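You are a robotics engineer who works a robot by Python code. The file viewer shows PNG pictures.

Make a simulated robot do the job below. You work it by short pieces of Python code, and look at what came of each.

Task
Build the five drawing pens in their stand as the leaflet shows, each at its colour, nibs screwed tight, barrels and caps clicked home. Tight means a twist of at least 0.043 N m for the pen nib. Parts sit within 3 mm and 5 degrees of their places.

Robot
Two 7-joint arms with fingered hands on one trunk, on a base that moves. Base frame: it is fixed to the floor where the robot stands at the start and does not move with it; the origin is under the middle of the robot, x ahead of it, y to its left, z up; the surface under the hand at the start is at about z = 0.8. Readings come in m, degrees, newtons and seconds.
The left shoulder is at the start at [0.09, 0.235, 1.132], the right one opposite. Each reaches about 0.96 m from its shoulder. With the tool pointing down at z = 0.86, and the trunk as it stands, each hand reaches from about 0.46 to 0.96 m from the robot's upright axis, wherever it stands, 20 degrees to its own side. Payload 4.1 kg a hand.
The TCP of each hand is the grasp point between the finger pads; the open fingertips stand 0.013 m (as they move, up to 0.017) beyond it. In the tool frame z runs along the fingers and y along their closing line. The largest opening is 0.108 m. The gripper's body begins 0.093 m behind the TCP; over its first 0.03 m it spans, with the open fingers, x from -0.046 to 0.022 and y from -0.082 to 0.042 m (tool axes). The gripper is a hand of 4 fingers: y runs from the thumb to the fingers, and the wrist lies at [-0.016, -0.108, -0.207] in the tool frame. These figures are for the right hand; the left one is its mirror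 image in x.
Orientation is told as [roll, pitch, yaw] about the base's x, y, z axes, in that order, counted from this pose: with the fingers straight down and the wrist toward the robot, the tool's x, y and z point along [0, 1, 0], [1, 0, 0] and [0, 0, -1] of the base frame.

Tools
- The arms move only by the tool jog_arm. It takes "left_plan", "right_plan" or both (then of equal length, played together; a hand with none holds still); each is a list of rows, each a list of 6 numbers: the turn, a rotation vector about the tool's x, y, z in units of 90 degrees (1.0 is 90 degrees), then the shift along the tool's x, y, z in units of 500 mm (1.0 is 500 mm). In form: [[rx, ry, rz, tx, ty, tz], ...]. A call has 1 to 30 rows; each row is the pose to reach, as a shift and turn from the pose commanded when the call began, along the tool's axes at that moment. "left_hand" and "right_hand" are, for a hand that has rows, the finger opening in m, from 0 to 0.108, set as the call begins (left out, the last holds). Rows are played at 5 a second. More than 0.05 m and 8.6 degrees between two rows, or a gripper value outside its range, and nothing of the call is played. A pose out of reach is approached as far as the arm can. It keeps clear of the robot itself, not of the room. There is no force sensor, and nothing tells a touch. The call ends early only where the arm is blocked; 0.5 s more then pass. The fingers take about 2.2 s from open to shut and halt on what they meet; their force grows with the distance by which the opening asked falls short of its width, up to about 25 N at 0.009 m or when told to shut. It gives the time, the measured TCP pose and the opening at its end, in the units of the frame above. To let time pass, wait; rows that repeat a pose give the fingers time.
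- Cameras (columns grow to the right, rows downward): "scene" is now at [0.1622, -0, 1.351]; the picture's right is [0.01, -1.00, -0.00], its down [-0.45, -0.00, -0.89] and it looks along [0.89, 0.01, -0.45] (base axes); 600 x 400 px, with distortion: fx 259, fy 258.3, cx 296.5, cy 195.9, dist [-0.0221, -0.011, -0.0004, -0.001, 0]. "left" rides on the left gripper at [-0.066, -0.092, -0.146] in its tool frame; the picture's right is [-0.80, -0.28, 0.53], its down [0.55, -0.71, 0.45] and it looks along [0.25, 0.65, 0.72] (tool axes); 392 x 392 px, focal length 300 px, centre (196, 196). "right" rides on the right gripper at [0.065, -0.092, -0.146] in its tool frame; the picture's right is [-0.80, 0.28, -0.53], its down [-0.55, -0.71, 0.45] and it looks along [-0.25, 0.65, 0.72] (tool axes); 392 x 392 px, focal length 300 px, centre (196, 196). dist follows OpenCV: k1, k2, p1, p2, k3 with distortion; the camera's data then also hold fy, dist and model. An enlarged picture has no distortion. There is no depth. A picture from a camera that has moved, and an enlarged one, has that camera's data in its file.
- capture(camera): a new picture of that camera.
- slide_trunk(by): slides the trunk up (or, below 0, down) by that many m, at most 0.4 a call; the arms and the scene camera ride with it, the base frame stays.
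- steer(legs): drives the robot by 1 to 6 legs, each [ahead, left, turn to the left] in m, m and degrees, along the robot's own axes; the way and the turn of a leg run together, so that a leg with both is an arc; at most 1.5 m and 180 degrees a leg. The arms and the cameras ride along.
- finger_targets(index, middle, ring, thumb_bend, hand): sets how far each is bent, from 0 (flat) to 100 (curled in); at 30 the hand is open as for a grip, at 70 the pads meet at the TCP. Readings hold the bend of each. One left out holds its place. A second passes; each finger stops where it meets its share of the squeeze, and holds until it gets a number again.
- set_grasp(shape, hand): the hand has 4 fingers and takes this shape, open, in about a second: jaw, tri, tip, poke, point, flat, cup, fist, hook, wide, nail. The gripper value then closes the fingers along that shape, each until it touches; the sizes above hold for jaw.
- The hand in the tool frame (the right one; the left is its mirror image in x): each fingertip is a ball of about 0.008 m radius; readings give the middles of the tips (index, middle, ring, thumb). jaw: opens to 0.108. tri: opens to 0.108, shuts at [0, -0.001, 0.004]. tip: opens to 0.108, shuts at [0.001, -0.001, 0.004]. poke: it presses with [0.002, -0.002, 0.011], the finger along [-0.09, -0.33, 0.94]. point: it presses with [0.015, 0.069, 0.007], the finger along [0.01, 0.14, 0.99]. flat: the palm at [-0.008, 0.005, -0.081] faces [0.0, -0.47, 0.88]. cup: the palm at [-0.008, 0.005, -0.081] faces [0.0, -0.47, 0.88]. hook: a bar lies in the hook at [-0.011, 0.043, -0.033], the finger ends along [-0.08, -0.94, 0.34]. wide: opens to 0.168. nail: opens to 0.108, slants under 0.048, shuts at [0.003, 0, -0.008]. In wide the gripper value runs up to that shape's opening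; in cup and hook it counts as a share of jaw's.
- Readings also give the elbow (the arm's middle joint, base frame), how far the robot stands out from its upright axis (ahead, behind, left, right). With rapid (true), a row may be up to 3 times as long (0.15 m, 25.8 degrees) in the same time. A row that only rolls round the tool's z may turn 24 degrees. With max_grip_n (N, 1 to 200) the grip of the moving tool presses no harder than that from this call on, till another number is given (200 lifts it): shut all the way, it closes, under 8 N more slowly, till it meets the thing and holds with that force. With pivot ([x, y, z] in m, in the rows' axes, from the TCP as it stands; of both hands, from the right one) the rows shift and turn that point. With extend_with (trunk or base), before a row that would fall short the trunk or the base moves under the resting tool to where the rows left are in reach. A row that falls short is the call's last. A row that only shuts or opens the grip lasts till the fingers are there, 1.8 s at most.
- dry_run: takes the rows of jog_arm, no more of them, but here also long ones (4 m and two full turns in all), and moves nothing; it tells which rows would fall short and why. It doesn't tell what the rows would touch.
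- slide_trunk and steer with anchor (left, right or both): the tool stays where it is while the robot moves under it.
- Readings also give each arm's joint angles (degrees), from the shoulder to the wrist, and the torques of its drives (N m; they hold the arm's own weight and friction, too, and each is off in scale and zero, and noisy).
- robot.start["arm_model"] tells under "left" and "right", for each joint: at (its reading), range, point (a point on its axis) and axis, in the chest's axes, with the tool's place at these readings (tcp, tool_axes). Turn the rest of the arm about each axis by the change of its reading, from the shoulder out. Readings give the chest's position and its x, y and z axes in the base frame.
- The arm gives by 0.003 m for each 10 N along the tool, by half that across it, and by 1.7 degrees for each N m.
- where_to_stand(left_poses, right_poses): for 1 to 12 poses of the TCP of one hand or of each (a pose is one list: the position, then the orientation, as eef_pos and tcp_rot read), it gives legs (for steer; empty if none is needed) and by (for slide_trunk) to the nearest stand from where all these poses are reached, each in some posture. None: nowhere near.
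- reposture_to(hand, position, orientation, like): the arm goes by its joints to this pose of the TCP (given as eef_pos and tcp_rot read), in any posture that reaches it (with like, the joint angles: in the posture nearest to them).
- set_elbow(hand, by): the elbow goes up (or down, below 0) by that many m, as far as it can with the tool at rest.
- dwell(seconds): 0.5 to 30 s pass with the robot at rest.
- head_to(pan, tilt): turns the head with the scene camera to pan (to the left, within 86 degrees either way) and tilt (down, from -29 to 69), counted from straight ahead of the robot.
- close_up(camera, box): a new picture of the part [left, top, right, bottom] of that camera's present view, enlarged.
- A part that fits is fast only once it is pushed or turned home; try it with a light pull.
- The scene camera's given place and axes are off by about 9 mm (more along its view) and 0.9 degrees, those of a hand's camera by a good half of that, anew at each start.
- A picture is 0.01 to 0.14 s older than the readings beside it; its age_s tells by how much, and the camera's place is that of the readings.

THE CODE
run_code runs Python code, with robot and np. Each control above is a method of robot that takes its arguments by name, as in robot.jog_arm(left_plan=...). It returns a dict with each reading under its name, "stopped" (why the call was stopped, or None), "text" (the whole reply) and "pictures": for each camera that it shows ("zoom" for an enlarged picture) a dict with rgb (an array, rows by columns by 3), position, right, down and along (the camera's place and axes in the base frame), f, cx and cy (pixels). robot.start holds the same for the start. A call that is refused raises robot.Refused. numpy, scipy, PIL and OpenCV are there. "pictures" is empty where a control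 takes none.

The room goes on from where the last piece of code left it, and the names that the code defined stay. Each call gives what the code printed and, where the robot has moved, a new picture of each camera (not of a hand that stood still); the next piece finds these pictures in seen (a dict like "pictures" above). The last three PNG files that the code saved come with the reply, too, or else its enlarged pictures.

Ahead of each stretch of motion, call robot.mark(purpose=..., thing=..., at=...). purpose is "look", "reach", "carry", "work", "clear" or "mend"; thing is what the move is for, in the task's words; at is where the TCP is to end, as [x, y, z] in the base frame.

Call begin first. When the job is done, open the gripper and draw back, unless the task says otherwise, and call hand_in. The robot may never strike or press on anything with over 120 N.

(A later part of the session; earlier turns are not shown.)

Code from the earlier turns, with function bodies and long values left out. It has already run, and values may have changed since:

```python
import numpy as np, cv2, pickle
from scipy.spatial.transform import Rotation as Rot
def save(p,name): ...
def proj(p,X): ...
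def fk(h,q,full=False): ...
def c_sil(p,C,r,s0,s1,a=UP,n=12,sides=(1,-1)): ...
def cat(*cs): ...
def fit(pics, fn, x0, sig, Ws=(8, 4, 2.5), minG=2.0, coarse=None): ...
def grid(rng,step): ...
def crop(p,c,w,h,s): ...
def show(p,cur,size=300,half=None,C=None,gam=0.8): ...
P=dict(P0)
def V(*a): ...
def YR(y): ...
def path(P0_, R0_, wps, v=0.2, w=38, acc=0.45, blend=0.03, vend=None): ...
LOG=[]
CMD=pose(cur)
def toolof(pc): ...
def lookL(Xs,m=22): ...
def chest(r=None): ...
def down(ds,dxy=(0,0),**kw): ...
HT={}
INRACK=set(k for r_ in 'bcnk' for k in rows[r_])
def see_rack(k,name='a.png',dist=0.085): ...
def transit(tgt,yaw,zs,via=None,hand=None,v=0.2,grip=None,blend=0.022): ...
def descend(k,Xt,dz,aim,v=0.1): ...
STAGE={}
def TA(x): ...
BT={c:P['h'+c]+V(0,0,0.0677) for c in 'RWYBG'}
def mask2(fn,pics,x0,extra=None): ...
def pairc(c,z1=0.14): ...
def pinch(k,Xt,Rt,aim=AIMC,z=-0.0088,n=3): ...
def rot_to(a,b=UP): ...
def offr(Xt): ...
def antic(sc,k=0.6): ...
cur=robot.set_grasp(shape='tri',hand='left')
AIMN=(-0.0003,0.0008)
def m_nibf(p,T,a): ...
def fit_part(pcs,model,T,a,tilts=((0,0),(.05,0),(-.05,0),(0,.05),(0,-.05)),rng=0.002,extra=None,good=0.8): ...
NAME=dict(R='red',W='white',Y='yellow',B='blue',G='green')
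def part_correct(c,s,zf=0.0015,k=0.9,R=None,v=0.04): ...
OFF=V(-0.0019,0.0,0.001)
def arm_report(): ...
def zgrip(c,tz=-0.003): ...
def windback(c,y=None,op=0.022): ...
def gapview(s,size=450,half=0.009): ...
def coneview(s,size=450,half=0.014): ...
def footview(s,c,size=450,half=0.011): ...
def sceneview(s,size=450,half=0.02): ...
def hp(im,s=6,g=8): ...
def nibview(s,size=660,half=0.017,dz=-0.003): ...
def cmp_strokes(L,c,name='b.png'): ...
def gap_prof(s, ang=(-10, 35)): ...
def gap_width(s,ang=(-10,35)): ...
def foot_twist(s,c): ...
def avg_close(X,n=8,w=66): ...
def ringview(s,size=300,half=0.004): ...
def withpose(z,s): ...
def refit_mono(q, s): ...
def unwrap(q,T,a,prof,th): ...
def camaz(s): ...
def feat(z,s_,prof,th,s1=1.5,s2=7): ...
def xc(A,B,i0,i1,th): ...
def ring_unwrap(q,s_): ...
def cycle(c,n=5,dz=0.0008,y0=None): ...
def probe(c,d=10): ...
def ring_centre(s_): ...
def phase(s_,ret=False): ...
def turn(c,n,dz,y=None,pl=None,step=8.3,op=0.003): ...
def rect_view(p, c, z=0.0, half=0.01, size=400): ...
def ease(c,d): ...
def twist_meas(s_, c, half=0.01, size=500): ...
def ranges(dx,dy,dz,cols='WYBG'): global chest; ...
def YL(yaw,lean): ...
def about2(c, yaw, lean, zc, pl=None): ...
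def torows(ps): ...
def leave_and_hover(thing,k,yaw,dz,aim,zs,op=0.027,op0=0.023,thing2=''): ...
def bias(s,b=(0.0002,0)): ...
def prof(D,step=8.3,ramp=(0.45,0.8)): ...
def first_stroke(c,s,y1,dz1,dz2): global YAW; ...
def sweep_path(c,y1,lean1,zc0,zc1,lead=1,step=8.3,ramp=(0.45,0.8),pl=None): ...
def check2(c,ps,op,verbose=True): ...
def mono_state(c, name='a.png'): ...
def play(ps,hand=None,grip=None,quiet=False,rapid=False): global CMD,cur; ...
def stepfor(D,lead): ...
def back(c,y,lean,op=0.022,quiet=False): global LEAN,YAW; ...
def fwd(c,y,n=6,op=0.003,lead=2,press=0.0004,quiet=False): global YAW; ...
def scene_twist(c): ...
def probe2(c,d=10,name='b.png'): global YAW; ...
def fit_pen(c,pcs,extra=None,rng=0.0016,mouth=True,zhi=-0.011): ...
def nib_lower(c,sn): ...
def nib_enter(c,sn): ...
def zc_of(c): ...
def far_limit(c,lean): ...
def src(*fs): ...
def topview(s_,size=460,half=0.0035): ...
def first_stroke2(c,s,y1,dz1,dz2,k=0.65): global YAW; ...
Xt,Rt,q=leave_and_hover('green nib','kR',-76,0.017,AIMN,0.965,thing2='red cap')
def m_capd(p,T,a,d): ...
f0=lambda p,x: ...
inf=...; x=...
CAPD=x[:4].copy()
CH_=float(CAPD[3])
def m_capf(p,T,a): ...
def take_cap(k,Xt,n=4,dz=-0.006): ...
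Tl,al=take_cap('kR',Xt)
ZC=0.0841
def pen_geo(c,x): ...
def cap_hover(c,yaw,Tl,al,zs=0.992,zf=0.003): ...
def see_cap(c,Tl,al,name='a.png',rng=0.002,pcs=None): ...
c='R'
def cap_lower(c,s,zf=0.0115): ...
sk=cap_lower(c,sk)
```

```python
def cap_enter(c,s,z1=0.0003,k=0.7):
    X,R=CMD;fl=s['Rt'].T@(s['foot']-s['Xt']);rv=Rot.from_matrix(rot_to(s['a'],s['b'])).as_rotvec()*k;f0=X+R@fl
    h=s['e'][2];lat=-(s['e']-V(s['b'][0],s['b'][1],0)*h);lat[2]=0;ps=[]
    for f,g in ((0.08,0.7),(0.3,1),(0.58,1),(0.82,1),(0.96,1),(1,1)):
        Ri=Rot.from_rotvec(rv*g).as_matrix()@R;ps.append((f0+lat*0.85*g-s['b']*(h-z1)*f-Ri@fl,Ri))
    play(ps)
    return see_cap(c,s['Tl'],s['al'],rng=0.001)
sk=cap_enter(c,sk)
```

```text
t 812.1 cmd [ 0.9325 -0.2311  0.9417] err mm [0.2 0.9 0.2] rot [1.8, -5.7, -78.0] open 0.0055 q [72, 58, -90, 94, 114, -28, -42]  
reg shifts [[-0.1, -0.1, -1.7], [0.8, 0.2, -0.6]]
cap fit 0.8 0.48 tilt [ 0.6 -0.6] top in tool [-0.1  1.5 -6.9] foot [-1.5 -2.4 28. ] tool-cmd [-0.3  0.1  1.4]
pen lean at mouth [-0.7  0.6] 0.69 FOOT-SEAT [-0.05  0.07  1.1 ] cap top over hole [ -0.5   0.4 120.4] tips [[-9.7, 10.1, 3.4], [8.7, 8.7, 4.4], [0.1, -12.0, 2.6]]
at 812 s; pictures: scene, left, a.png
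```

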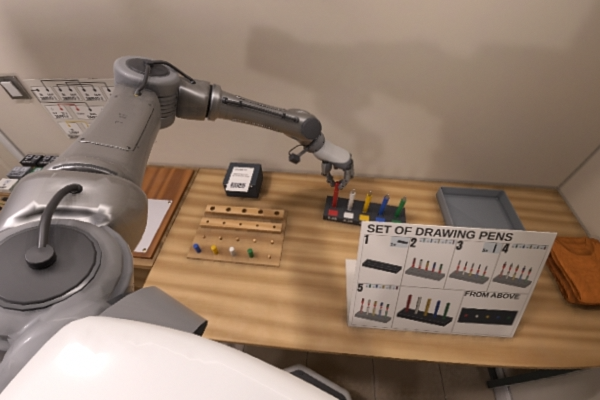

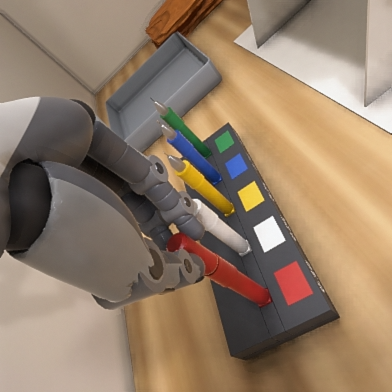

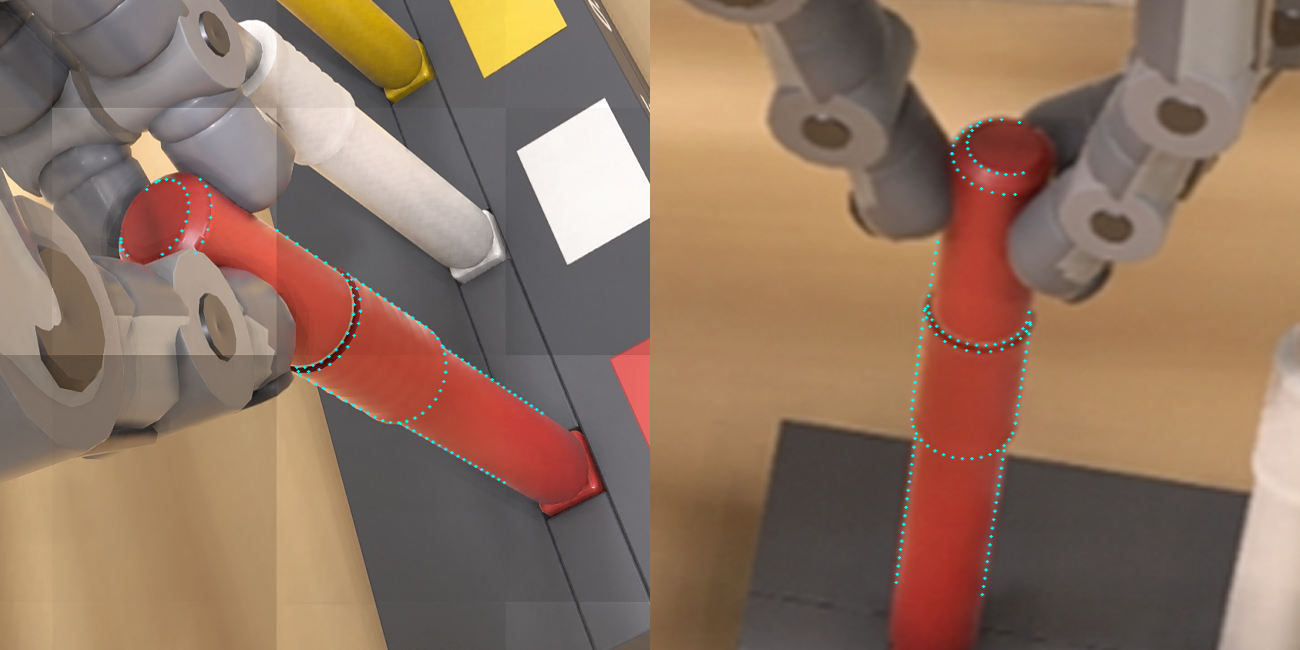

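```python
def cap_press(c,s,d=0.0065,n=13):
    X,R=CMD;H=P['h'+c];G=s['T']-s['a']*0.010;lat=H-G;lat[2]=0
    robot.mark(purpose='work',thing=NAME[c]+' cap',at=[float(v) for v in s['Xt']+lat-V(0,0,s['e'][2])])
    D=max(s['e'][2],0)+d
    ps=[CMD]+[(X+lat*0.8*g-V(0,0,D*f),R) for f,g in ((0.1,0.6),(0.35,1),(0.62,1),(0.85,1),(1,1))]
    play(ps,hand=0.0,grip=n);print('tq',np.round(cur['left_joint torques'],2) if 'left_joint torques' in cur else '')
    return see_cap(c,s['Tl'],s['al'],rng=0.002)
sk0=sk;sk=cap_press(c,sk)
```

```text
t 813.9 cmd [ 0.933  -0.2315  0.9341] err mm [ 0.6 -0.4  5. ] rot [1.9, -5.8, -78.1] open 0.0058 q [72, 57, -89, 94, 114, -28, -43]  
tq [17.75  7.09  3.37 -0.45 -0.3  -0.13  0.23]
reg shifts [[0.7, 1.0, -1.2], [0.7, 0.1, -0.6]]
cap fit 0.82 0.46 tilt [ 1.2 -1.7] top in tool [-0.1  2.5 -8.4] foot [-1.8 -2.2 26.4] tool-cmd [ 0.3 -1.1  6.6]
pen lean at mouth [-0.1 -0.8] 0.69 FOOT-SEAT [-0.01  0.09  0.26] cap top over hole [  0.7  -2.  119.5] tips [[-9.7, 10.1, 3.4], [10.3, 7.4, 4.0], [-1.7, -10.7, 3.7]]
at 814 s; pictures: scene, a.png
```

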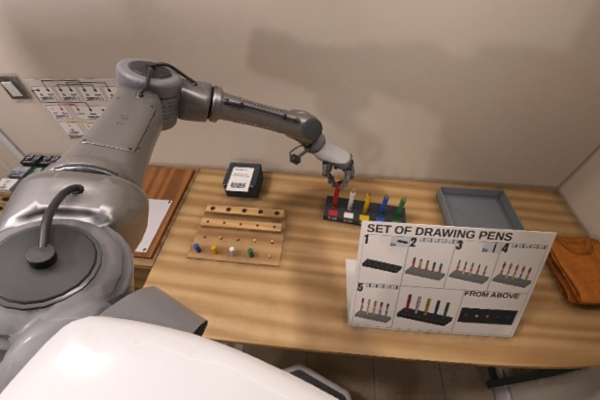

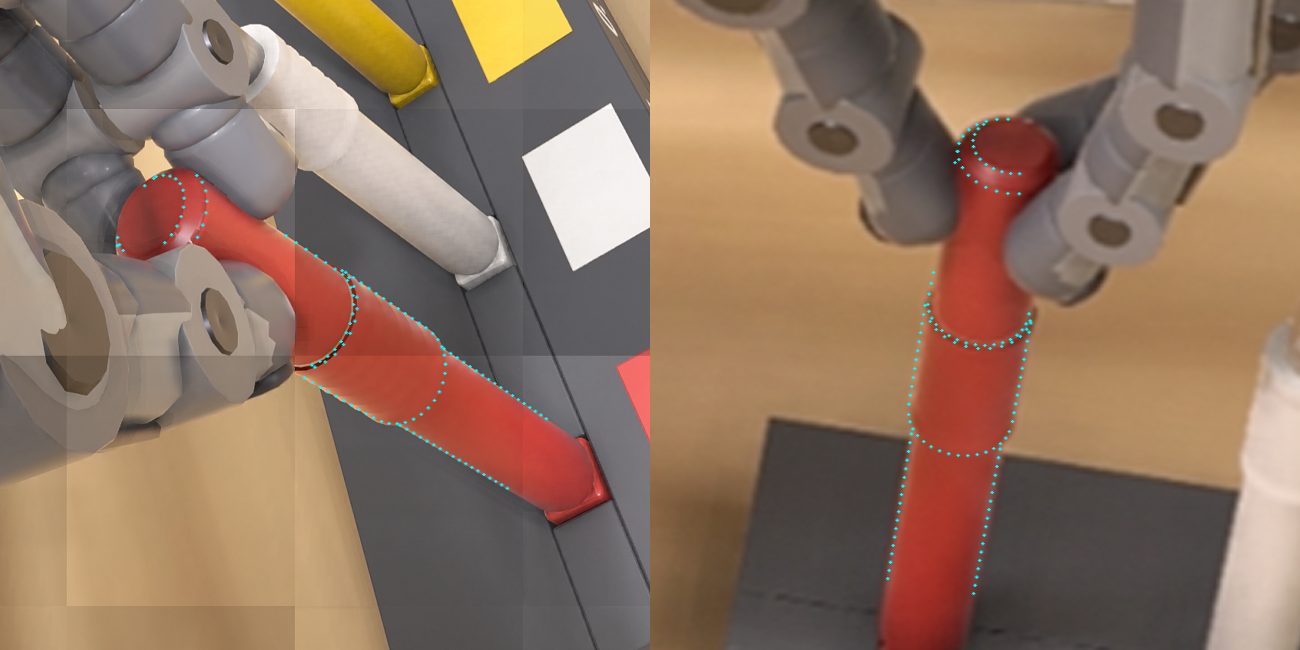

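```python
for i,(cm,X_,R_,r_) in enumerate(LOG):
    if 150<r_['t']<262 and cm[0][0]>0.9: print(i,r_['t'],np.round(cm[0],4),'err z',round((X_-cm[0])[2]*1000,1),'open',r_['left_opening'])
def jview(s,size=600,half=0.012):
    p=s['pcs'][0];C=s['C'];uv=proj(p,C);w=2*half*p['f']/np.linalg.norm(C-p['position']);return crop(p,uv,w,w,size/w)['rgb']
save(np.hstack([jview(sk0),jview(sk)]),'a.png')
```

```text
69 157.9 [ 0.9711 -0.4341  0.9013] err z 0.4 open 0.005
70 159.6 [ 0.97   -0.4368  0.895 ] err z 0.1 open 0.0047
71 160.5 [ 0.9696 -0.4368  0.8937] err z 1.1 open 0.0047
72 162.2 [ 0.9696 -0.4361  0.8867] err z 1.6 open 0.0047
73 164.1 [ 0.9698 -0.4372  0.8702] err z 5.1 open 0.0058
74 165.6 [ 0.9697 -0.4368  0.8792] err z -1.2 open 0.0045
75 166.7 [ 0.9697 -0.4368  0.8782] err z 1.5 open 0.0215
76 168.2 [ 0.9637 -0.4248  0.936 ] err z 1.7 open 0.0228
80 178.5 [ 0.9349 -0.2337  0.9541] err z -0.3 open 0.0016
81 179.1 [ 0.9363 -0.2337  0.9511] err z 0.7 open 0.0026
82 180.0 [ 0.9368 -0.2354  0.9501] err z 1.2 open 0.0017
83 181.1 [ 0.9361 -0.2344  0.9501] err z 0.1 open 0.0015
84 182.4 [ 0.936  -0.2345  0.9446] err z 0.5 open 0.0018
85 183.9 [ 0.9363 -0.2345  0.9076] err z 1.9 open 0.0027
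86 185.5 [ 0.9363 -0.2345  0.9076] err z 1.8 open 0.0204
90 195.7 [ 0.9433 -0.2843  0.952 ] err z 0.5 open 0.0029
91 197.2 [ 0.9431 -0.2843  0.945 ] err z 0.5 open 0.0013
92 198.5 [ 0.9428 -0.283   0.909 ] err z -1.1 open 0.0013
93 200.1 [ 0.9428 -0.283   0.909 ] err z -1.1 open 0.0173
97 211.6 [ 0.9519 -0.3366  0.9512] err z -0.1 open 0.0051
98 212.6 [ 0.9499 -0.3347  0.949 ] err z -0.3 open 0.0032
99 213.7 [ 0.9512 -0.3363  0.9491] err z 0.9 open 0.0032
100 214.3 [ 0.952 -0.335  0.948] err z 2.5 open 0.0032
101 215.6 [ 0.9518 -0.3349  0.9421] err z 0.8 open 0.0032
102 216.9 [ 0.9499 -0.3357  0.9081] err z -1.0 open 0.0046
103 218.4 [ 0.9499 -0.3357  0.9081] err z -0.9 open 0.0185
107 230.7 [ 0.9616 -0.3881  0.9515] err z 0.8 open 0.0032
108 231.4 [ 0.9621 -0.3883  0.9493] err z 0.1 open 0.0032
109 232.9 [ 0.9624 -0.3887  0.9429] err z 0.7 open 0.0032
110 234.0 [ 0.9623 -0.3894  0.9089] err z 0.4 open 0.0032
111 235.6 [ 0.9623 -0.3894  0.9089] err z 0.7 open 0.0174
115 248.7 [ 0.9705 -0.4394  0.9516] err z -0.9 open 0.0023
116 250.2 [ 0.9703 -0.4406  0.9495] err z -0.1 open 0.0023
117 251.3 [ 0.9701 -0.442   0.9491] err z -0.2 open 0.0025
118 252.8 [ 0.9702 -0.4418  0.9437] err z -1.7 open 0.0031
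119 254.1 [ 0.971  -0.4405  0.9097] err z 1.7 open 0.0027
120 255.6 [ 0.971  -0.4405  0.9097] err z 1.8 open 0.0181
121 256.9 [ 0.965  -0.4285  0.942 ] err z 0.4 open 0.0182
at 814 s; pictures: a.png
```

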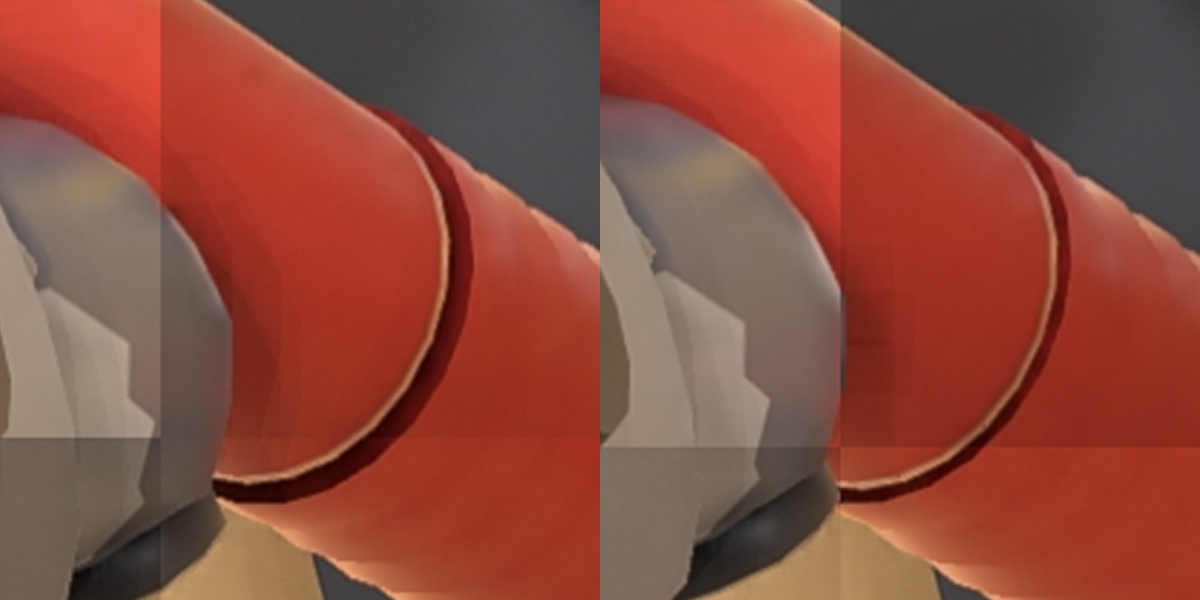

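```python
def cap_pull(c,s,up=0.0088,lat=V(0,0,0)):
    X,R=CMD
    play([(X+lat*f+V(0,0,up*f),R) for f in (0.3,0.65,0.92,1)]);print('tq',np.round(cur['left_joint torques'],2))
    s2=see_cap(c,s['Tl'],s['al'],rng=0.001);return s2
sk1=sk;sk=cap_pull(c,sk)
save(np.hstack([jview(x_,450) for x_ in (sk0,sk1,sk)]),'b.png')
```

```text
t 815.2 cmd [ 0.933  -0.2315  0.9429] err mm [-0.4  0.6 -1.6] rot [1.7, -5.7, -77.9] open 0.0054 q [72, 58, -89, 94, 114, -28, -42]  
tq [25.65 10.46  8.84  0.07 -0.44  1.01  0.43]
reg shifts [[-0.3, 0.7, -1.0], [0.7, 0.2, -0.6]]
cap fit 0.82 0.38 tilt [ 1.2 -1.3] top in tool [-0.2  2.2 -6.9] foot [-1.9 -2.2 28. ] tool-cmd [ 0.2  0.3 -0.4]
pen lean at mouth [-0.1  0.1] 0.69 FOOT-SEAT [-0.18  0.25  0.6 ] cap top over hole [  0.5  -0.5 119.9] tips [[-9.7, 10.1, 3.4], [8.7, 8.7, 3.5], [-1.7, -10.7, 3.7]]
at 815 s; pictures: scene, a.png, b.png
```

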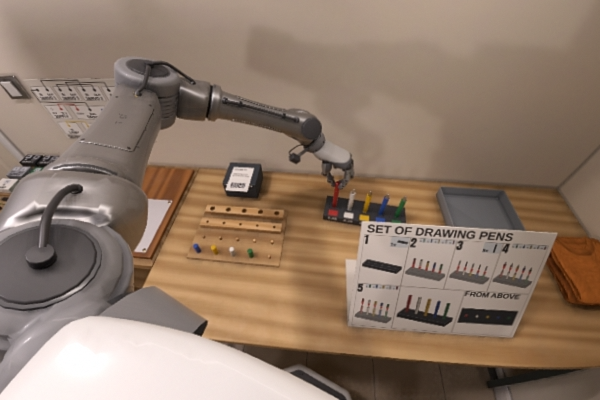

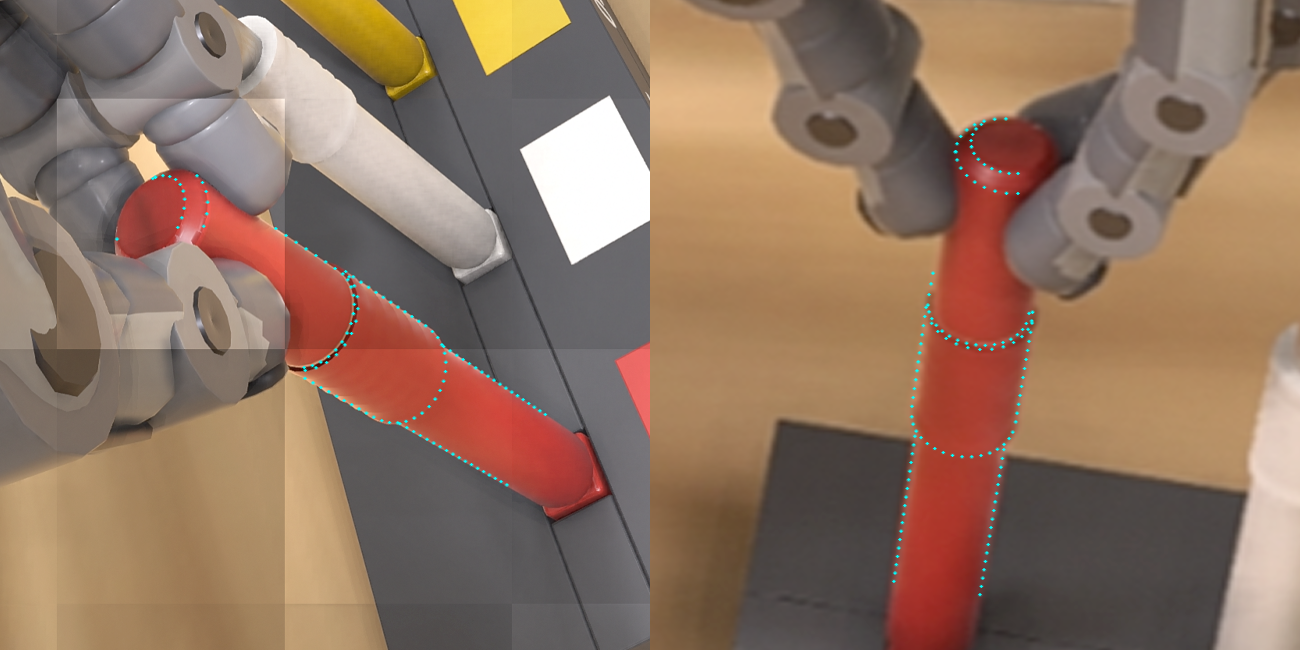

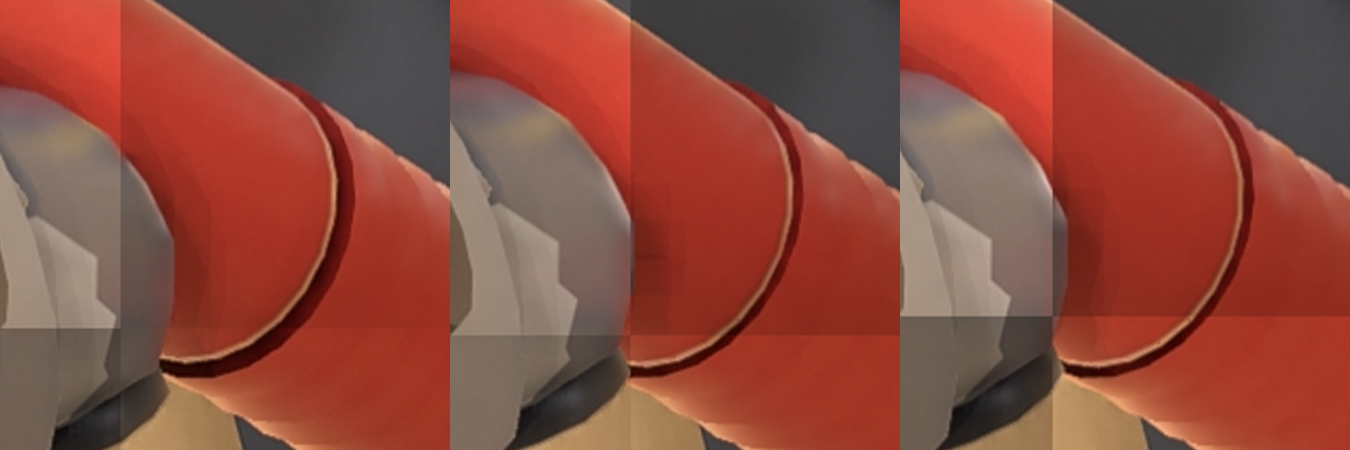

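```python
def jacz(r):
    q=np.array(r['left_joint angles'],float);J=[]
    for i in range(7):
        d=np.zeros(7);d[i]=0.01;a=fk('left',q+d)[0];b=fk('left',q-d)[0];J.append((a-b)/np.radians(0.02))
    return np.array(J)
J=jacz(cur);print(np.round(J,3))
for cm,X_,R_,r_ in LOG[-5:]: print(r_['t'],np.round(cm[0],4),np.round((X_-cm[0])*1000,1),np.round(r_['left_joint torques'],2))
print()
for cm,X_,R_,r_ in LOG[70:77]: print(r_['t'],np.round(cm[0],4),np.round((X_-cm[0])*1000,1),np.round(r_['left_joint torques'],2))
print(np.round(jacz(LOG[73][3])[:,2],3))
print(chest())
```

```text
[[ 0.356 -0.175  0.569]
 [ 0.158  0.64   0.144]
 [ 0.265 -0.258  0.436]
 [-0.37  -0.361  0.014]
 [-0.129 -0.099 -0.003]
 [ 0.189 -0.101  0.093]
 [-0.033 -0.023  0.01 ]]
808.7 [ 0.9341 -0.2304  0.9692] [ 0.4  0.5 -0.1] [23.72  9.38  8.02 -1.01 -0.26  0.48  0.32]
810.4 [ 0.9329 -0.231   0.9523] [-0.8  1.  -0.2] [22.92  8.76  8.04 -0.23 -0.42  0.61  0.3 ]
812.1 [ 0.9325 -0.2311  0.9417] [0.2 0.9 0.2] [21.66  8.73  6.66  0.02 -0.36  0.34  0.26]
813.9 [ 0.933  -0.2315  0.9341] [ 0.6 -0.4  5. ] [17.75  7.09  3.37 -0.45 -0.3  -0.13  0.23]
815.2 [ 0.933  -0.2315  0.9429] [-0.4  0.6 -1.6] [25.65 10.46  8.84  0.07 -0.44  1.01  0.43]

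159.6 [ 0.97   -0.4368  0.895 ] [-1.3  0.8  0.1] [25.97  7.15  7.38  0.43 -0.7   0.88  0.18]
160.5 [ 0.9696 -0.4368  0.8937] [-2.6  0.8  1.1] [25.61  6.95  7.5   1.29 -0.82  0.97  0.25]
162.2 [ 0.9696 -0.4361  0.8867] [-0.9  0.1  1.6] [23.88  7.04  6.83  0.62 -0.68  0.53  0.3 ]
164.1 [ 0.9698 -0.4372  0.8702] [-1.2  0.9  5.1] [20.82  5.52  3.85  0.23 -0.44  0.    0.26]
165.6 [ 0.9697 -0.4368  0.8792] [-2.  -0.3 -1.2] [29.17  7.77  9.37  1.53 -0.99  1.52  0.27]
166.7 [ 0.9697 -0.4368  0.8782] [-2.1  1.8  1.5] [25.74  7.53  7.01  0.56 -0.76  0.86  0.29]
168.2 [ 0.9637 -0.4248  0.936 ] [-2.4  0.3  1.7] [26.45  7.19  7.57 -0.14 -0.69  0.7   0.18]
[ 0.621  0.081  0.425  0.047 -0.06   0.122  0.011]
(array([ 0.2567, -0.3531,  1.3144]), array([[ 0.9964,  0.0851,  0.0046],
       [-0.0851,  0.9964, -0.0007],
       [-0.0047,  0.0003,  1.    ]]))
at 815 s; pictures: none, as the robot has not moved
```

```python
TQ0=np.array([23.3,8.0,0.55])
def fz(t0=None):
    t0=TQ0 if t0 is None else t0;J=jacz(cur)[[0,2,5],2];return np.round((np.array(cur['left_joint torques'])[[0,2,5]]-t0)/J,1)
down([-0.8,-1.3]);print('pull N',fz())
sk2=sk;sk=see_cap(c,sk['Tl'],sk['al'],rng=0.001)
save(np.hstack([jview(x_,450) for x_ in (sk1,sk2,sk)]),'b.png')
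```

```text
t 816.1 cmd [ 0.933  -0.2315  0.9442] err mm [-0.4  1.  -2.2] rot [1.8, -5.6, -78.0] open 0.005 q [72, 58, -90, 94, 114, -28, -42]  
pull N [4.1 4.  6.5]
reg shifts [[0.5, 0.2, -0.7], [0.6, 0.2, -0.6]]
cap fit 0.79 0.44 tilt [ 0.9 -1.1] top in tool [-0.2  2.1 -6.6] foot [-1.7 -2.1 28.4] tool-cmd [-0.4  0.2 -1.4]
pen lean at mouth [-0.4 -0. ] 0.73 FOOT-SEAT [-0.1   0.15  0.48] cap top over hole [ -0.1  -0.5 119.8] tips [[-9.7, 10.1, 3.4], [8.7, 8.7, 3.5], [-1.7, -10.7, 3.7]]
at 816 s; pictures: scene, a.png, b.png
```

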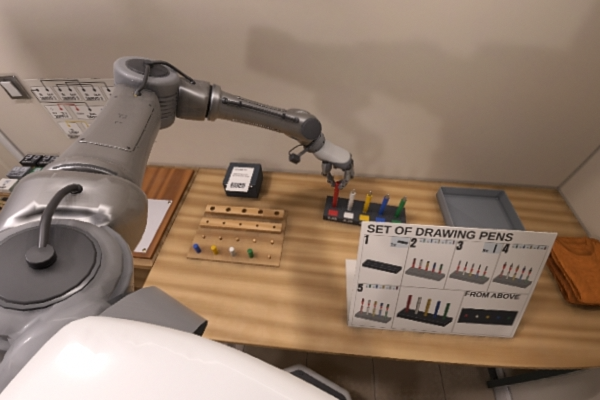

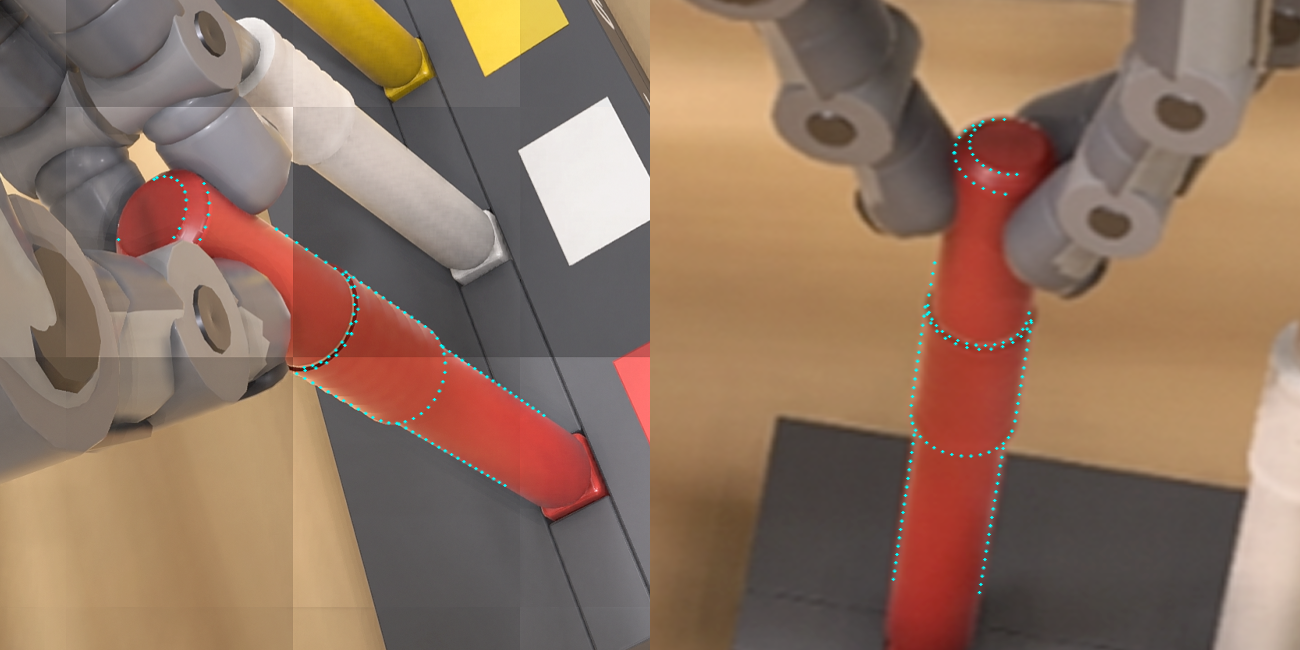

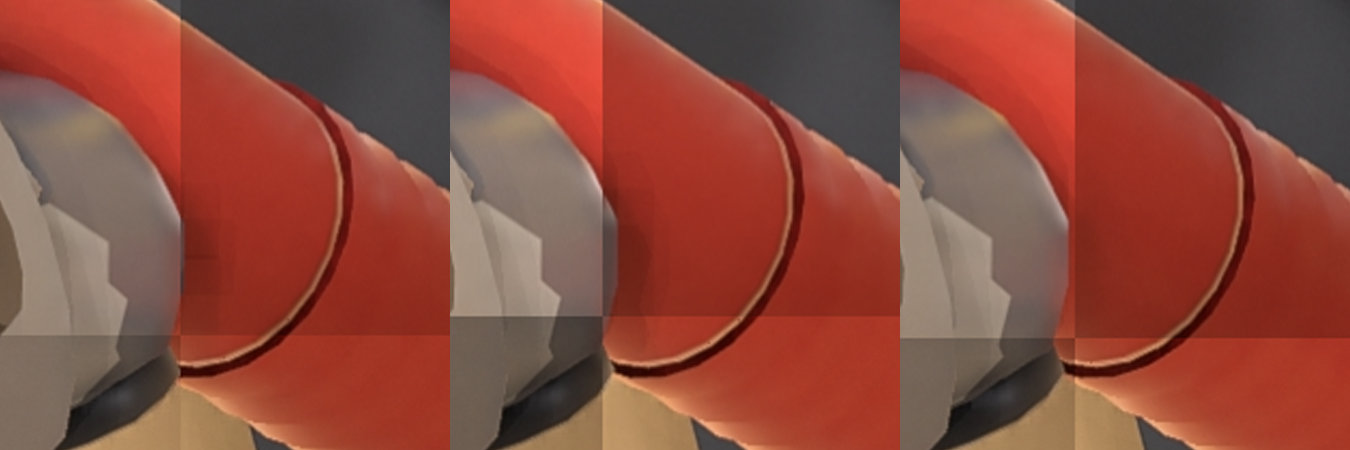

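```python
print('twist',twist_meas(sk,c));scene_twist(c)
STAGE['R']='k';HT['R']=0.12
Xt,Rt,q=leave_and_hover('red cap','kW',-62,0.017,AIMN,0.986,thing2='white cap')
```

```text
twist [(1, np.float64(0.81), np.float64(1.5)), (2, np.float64(0.59), np.float64(2.0))]
   scene: stand shift [ 0.7  0.2 -0.6] twist 2.25
room on the way out 23.9
t 821.8 cmd [0.6553 0.0039 0.8616] err mm [ 0.  -1.2  0.6] rot [-0.2, 0.1, -61.8] open 0.0272 q [28, 94, -87, 126, 41, -4, 9]  
regR 106 0.75 0.57 shift [-0.5  0.4 -0.3] turn [0.09 0.37 0.18]
kW in tool [-1.6 -0.9 17.6] tool-cmd [ 0.1 -1.8  0.6] rpy [  0.12  -0.23 -62.02] tips [[-9.7, 20.4, 3.9], [1.3, -21.5, 3.1]]
at 822 s; pictures: scene, left, a.png
```

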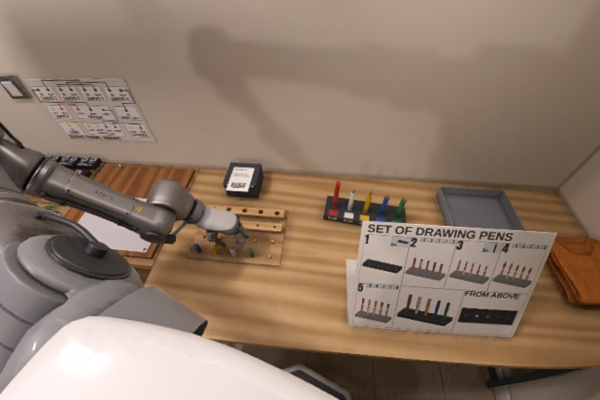

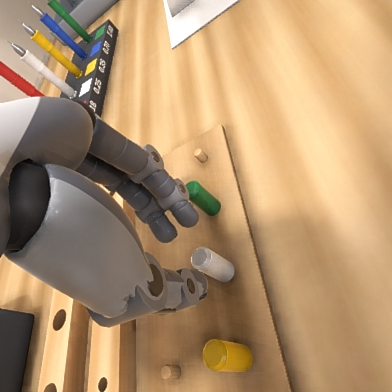

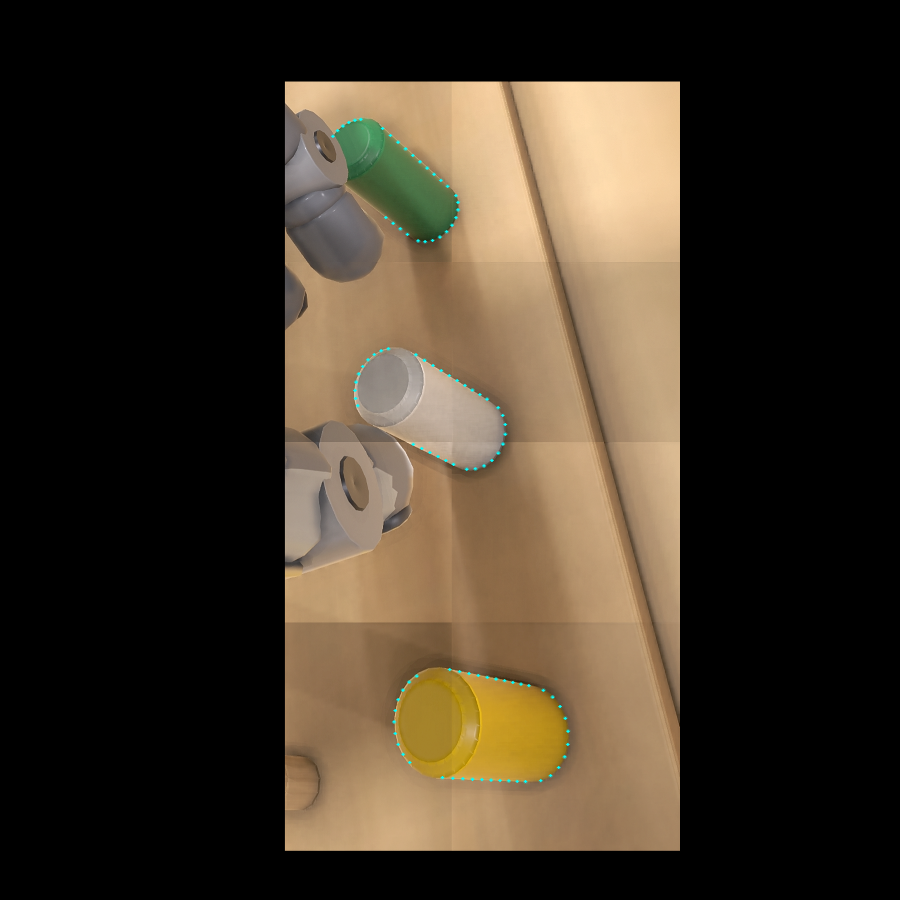

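```python
Tl,al=take_cap('kW',Xt)
assert abs(Tl[0])<0.0025 and abs(Tl[1])<0.0025 and al[2]<-0.995
INRACK.discard('kW');c='W';print(np.round((BT[c]-P['h'+c])*1000,1))
cap_hover(c,-78,Tl,al,zs=0.995)
sk=see_cap(c,Tl,al,name='b.png');TQ0=np.array(cur['left_joint torques'])[[0,2,5]]
```

```text
t 822.8 cmd [0.6547 0.0041 0.8379] err mm [ 0.2  0.5 -0.9] rot [-0.2, 0.1, -61.8] open 0.0272 q [24, 91, -84, 122, 39, -4, 10]  
regR 105 0.72 0.53 shift [-0.9  1.7 -0.8] turn [-0.02  0.19  0.14]
kW in tool [-2.1 -0.3 -6.8] tool-cmd [ 0.9 -1.3 -0.1] rpy [ -0.02  -0.02 -61.96] tips [[-9.7, 20.4, 3.9], [1.3, -21.5, 3.1]]
t 823.7 cmd [0.6532 0.0042 0.8385] err mm [ 0.4  0.  -1.2] rot [-0.2, 0.1, -61.8] open 0.0107 q [24, 91, -84, 122, 39, -4, 10]  
held? tips [[-9.4, 11.5, 4.8], [9.1, 12.5, 3.4], [-0.1, -14.8, 3.3]] open 0.0107
cap in tool [-0.3  0.1 -7. ] tilt [0.9 0.4] fit 0.77 z before -6.8
[ 0.7  2.4 67.2]
t 828.4 cmd [ 0.9453 -0.2797  0.9688] err mm [0.2 0.8 0.1] rot [-0.1, 0.0, -77.8] open 0.0048 q [78, 52, -90, 92, 108, -35, -29]  
reg shifts [[0.5, 0.3, -1.3], [0.7, 0.2, -0.6]]
cap fit 0.9 0.37 tilt [ 0.7 -4.3] top in tool [ 0.   1.  -6.2] foot [ 0.3 -1.7 28.9] tool-cmd [0.5 0.5 0.8]
pen lean at mouth [0.1 0.1] 0.67 FOOT-SEAT [ 4.07  5.9  26.89] cap top over hole [  4.6   3.4 146.1] tips [[-8.6, 9.9, 5.3], [8.7, 9.1, 4.6], [-0.2, -12.7, 2.9]]
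at 828 s; pictures: scene, left, c.png, a.png, b.png
```

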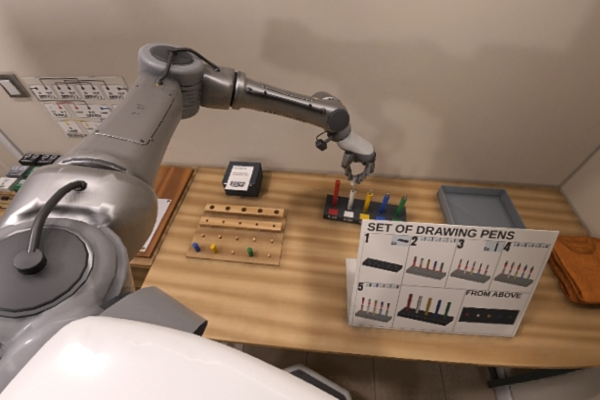

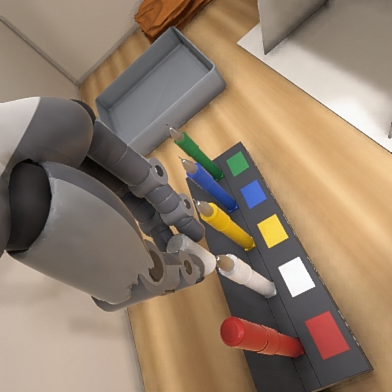

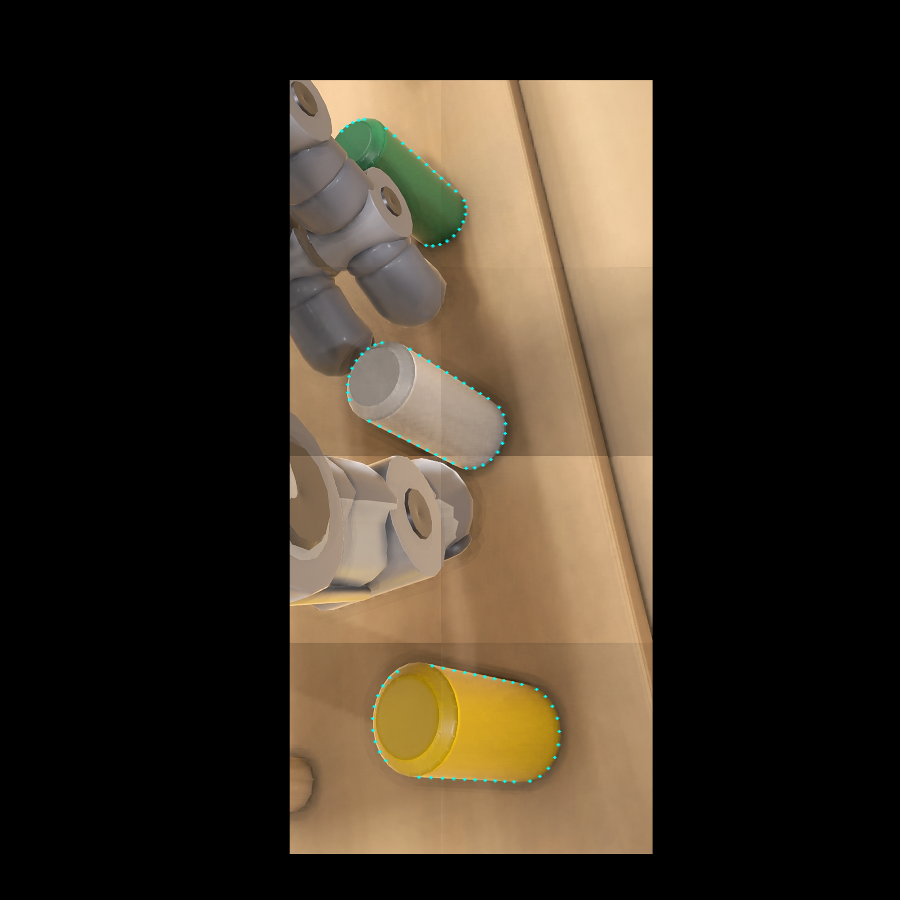

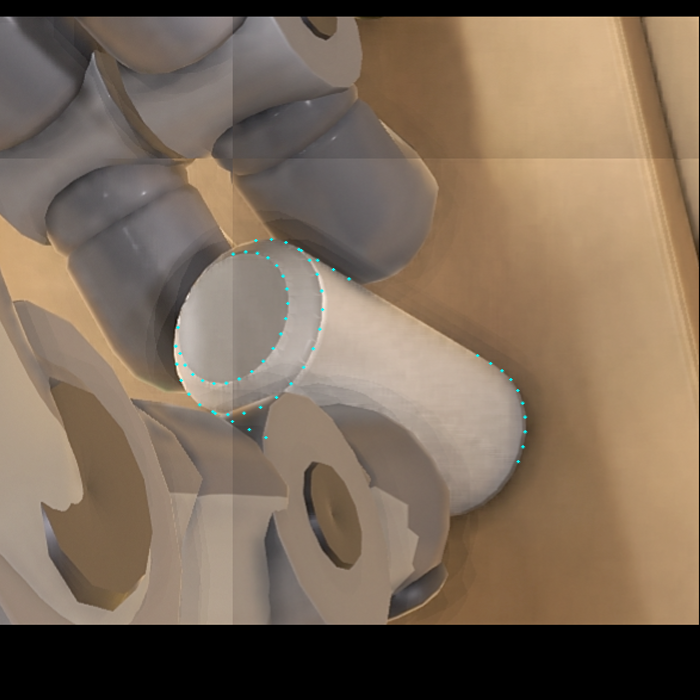

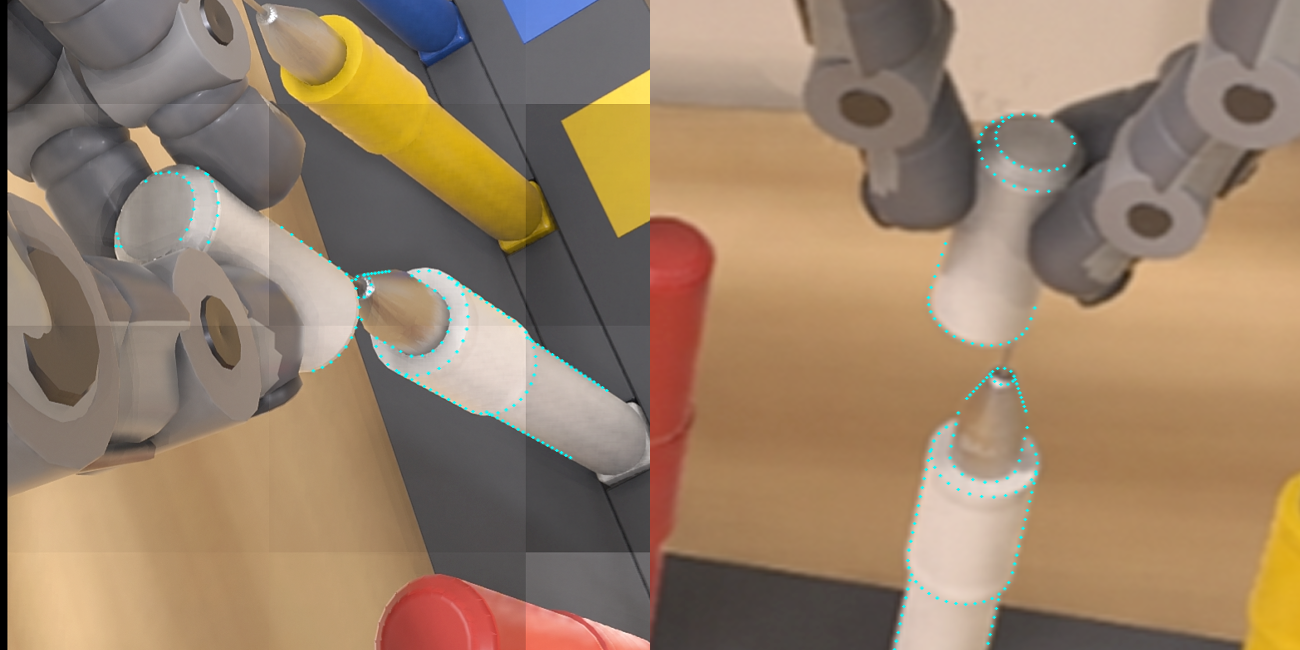

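```python
def cap_lower(c,s,zf=0.0115,extra=1.25):
    X,R=CMD;fl=s['Rt'].T@(s['foot']-s['Xt']);rv=Rot.from_matrix(rot_to(s['a'],s['b'])).as_rotvec()*extra;Rn=Rot.from_rotvec(rv).as_matrix()@R
    h=s['e'][2];lat=-(s['e']-V(s['b'][0],s['b'][1],0)*zf);lat[2]=0;f1=X+R@fl+lat*0.95
    first=0.0 if np.linalg.norm(lat)>0.0035 else 0.003
    ps=path(X,R,[(f1-V(0,0,first)-Rn@fl,Rn),(f1-V(0,0,h-zf)-Rn@fl,Rn)],v=0.05,w=12,blend=0.002)
    play(ps);return see_cap(c,s['Tl'],s['al'],rng=0.0015)
sk=cap_lower(c,sk);print('N',fz())
```

```text
t 829.9 cmd [ 0.9411 -0.2825  0.9534] err mm [-0.4  1.7 -0.2] rot [-0.4, -5.2, -77.9] open 0.0053 q [73, 52, -86, 92, 110, -32, -34]  
reg shifts [[-0.1, 0.2, -0.9], [0.7, 0.1, -0.5]]
cap fit 0.91 0.39 tilt [-1.1  0.8] top in tool [-0.1  0.9 -6.3] foot [ 0.7 -1.7 28.8] tool-cmd [0.  0.8 1.1]
pen lean at mouth [0.1 0.1] 0.8 FOOT-SEAT [ 0.27  0.79 11.83] cap top over hole [ -0.3   1.4 131.1] tips [[-9.0, 9.3, 5.1], [8.4, 10.2, 4.0], [-0.2, -12.7, 2.9]]
N [ 1.3 -1.1  0.7]
at 830 s; pictures: scene, left, a.png
```

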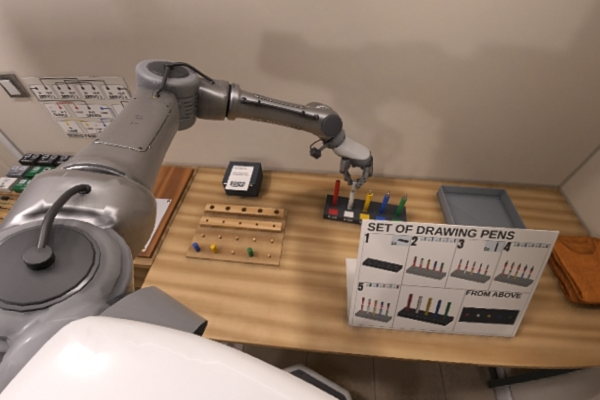

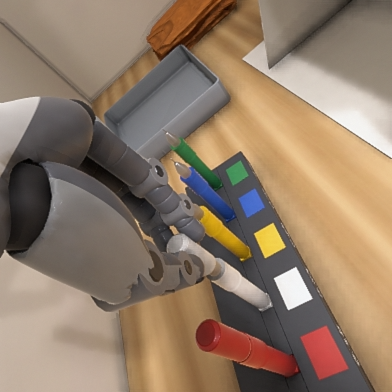

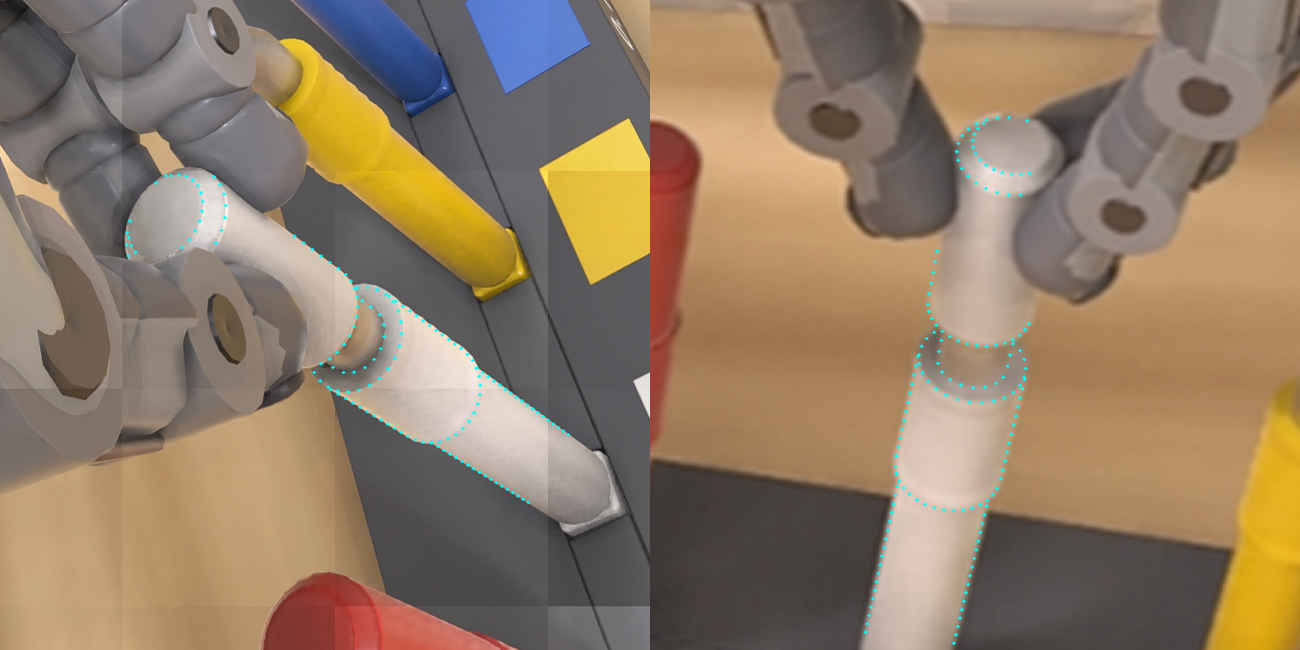

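```python
def cap_finish(c,sk):
    global TQ0
    TQ0=(TQ0+np.array(cur['left_joint torques'])[[0,2,5]])/2
    s0=cap_enter(c,sk);print('N',fz())
    assert np.linalg.norm(s0['e'][:2])<0.0006 and s0['e'][2]<0.0025 and np.degrees(np.arccos(min(1,s0['a']@s0['b'])))<3.5
    s1=cap_press(c,s0,d=0.007);print('N',fz())
    if s1['e'][2]>0.0007:
        save(np.hstack([jview(x_,450) for x_ in (s0,s1)]),'b.png');print('NOT DOWN');return s0,s1,None
    s2=cap_pull(c,s1,up=0.0104);print('N',fz())
    save(np.hstack([jview(x_,450) for x_ in (s0,s1,s2)]),'b.png')
    print('twist',twist_meas(s2,c));scene_twist(c)
    return s0,s1,s2
s0,s1,s2=cap_finish(c,sk)
```

```text
t 831.6 cmd [ 0.9413 -0.2835  0.9419] err mm [0.8 0.7 0. ] rot [-1.2, -4.7, -77.8] open 0.0054 q [72, 51, -86, 90, 110, -32, -35]  
reg shifts [[1.0, 0.4, -1.1], [0.7, 0.2, -0.6]]
cap fit 0.83 0.41 tilt [ 0.6 -0.8] top in tool [-0.   1.  -7.1] foot [ 0.4 -2.5 28. ] tool-cmd [-0.3  0.1  1.2]
pen lean at mouth [-0.3 -0.2] 0.71 FOOT-SEAT [-0.31  0.47  1.19] cap top over hole [ -0.3  -0.3 120.5] tips [[-9.0, 9.3, 5.1], [9.2, 8.4, 4.2], [-0.2, -12.7, 2.9]]
N [-0.9 -3.5 -3.5]
t 833.3 cmd [ 0.9416 -0.2834  0.9337] err mm [0.9 0.6 4.9] rot [-0.9, -4.9, -77.7] open 0.004 q [72, 51, -85, 90, 110, -32, -35]  
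tq [17.75  7.09  3.38 -1.16 -0.42 -0.21  0.16]
reg shifts [[0.1, 0.9, -1.0], [0.7, 0.2, -0.6]]
cap fit 0.8 0.49 tilt [ 0.8 -1.7] top in tool [-0.2  2.1 -8.7] foot [ 0.1 -2.  26.3] tool-cmd [-0.1 -0.7  6.9]
pen lean at mouth [-0.2 -0.8] 0.76 FOOT-SEAT [0.02 0.13 0.4 ] cap top over hole [  0.3  -2.  119.7] tips [[-10.1, 8.3, 4.8], [9.6, 8.1, 3.9], [-1.2, -11.2, 3.9]]
N [-10.8 -10.4 -10.2]
t 834.6 cmd [ 0.9416 -0.2834  0.9441] err mm [-0.2 -0.1 -2.2] rot [-1.1, -4.7, -77.8] open 0.0036 q [73, 51, -87, 90, 111, -32, -35]  
tq [26.37 10.2   9.42  0.51 -0.37  1.07  0.34]
reg shifts [[0.3, -0.4, -1.1], [0.7, 0.1, -0.6]]
cap fit 0.91 0.44 tilt [ 0.8 -1.2] top in tool [-0.2  1.7 -6.8] foot [ 0.2 -2.  28.2] tool-cmd [-0.4  0.3 -1.3]
pen lean at mouth [-0.3 -0.2] 0.73 FOOT-SEAT [-0.12  0.23  0.74] cap top over hole [ -0.1  -0.8 120. ] tips [[-9.9, 8.2, 4.8], [9.5, 7.8, 5.7], [-1.2, -11.2, 3.9]]
N [4.  3.3 3.4]
twist [(1, np.float64(0.83), np.float64(3.25)), (2, np.float64(0.56), np.float64(4.0))]
   scene: stand shift [ 0.7  0.1 -0.6] twist 2.5
at 835 s; pictures: scene, left, a.png, b.png
```

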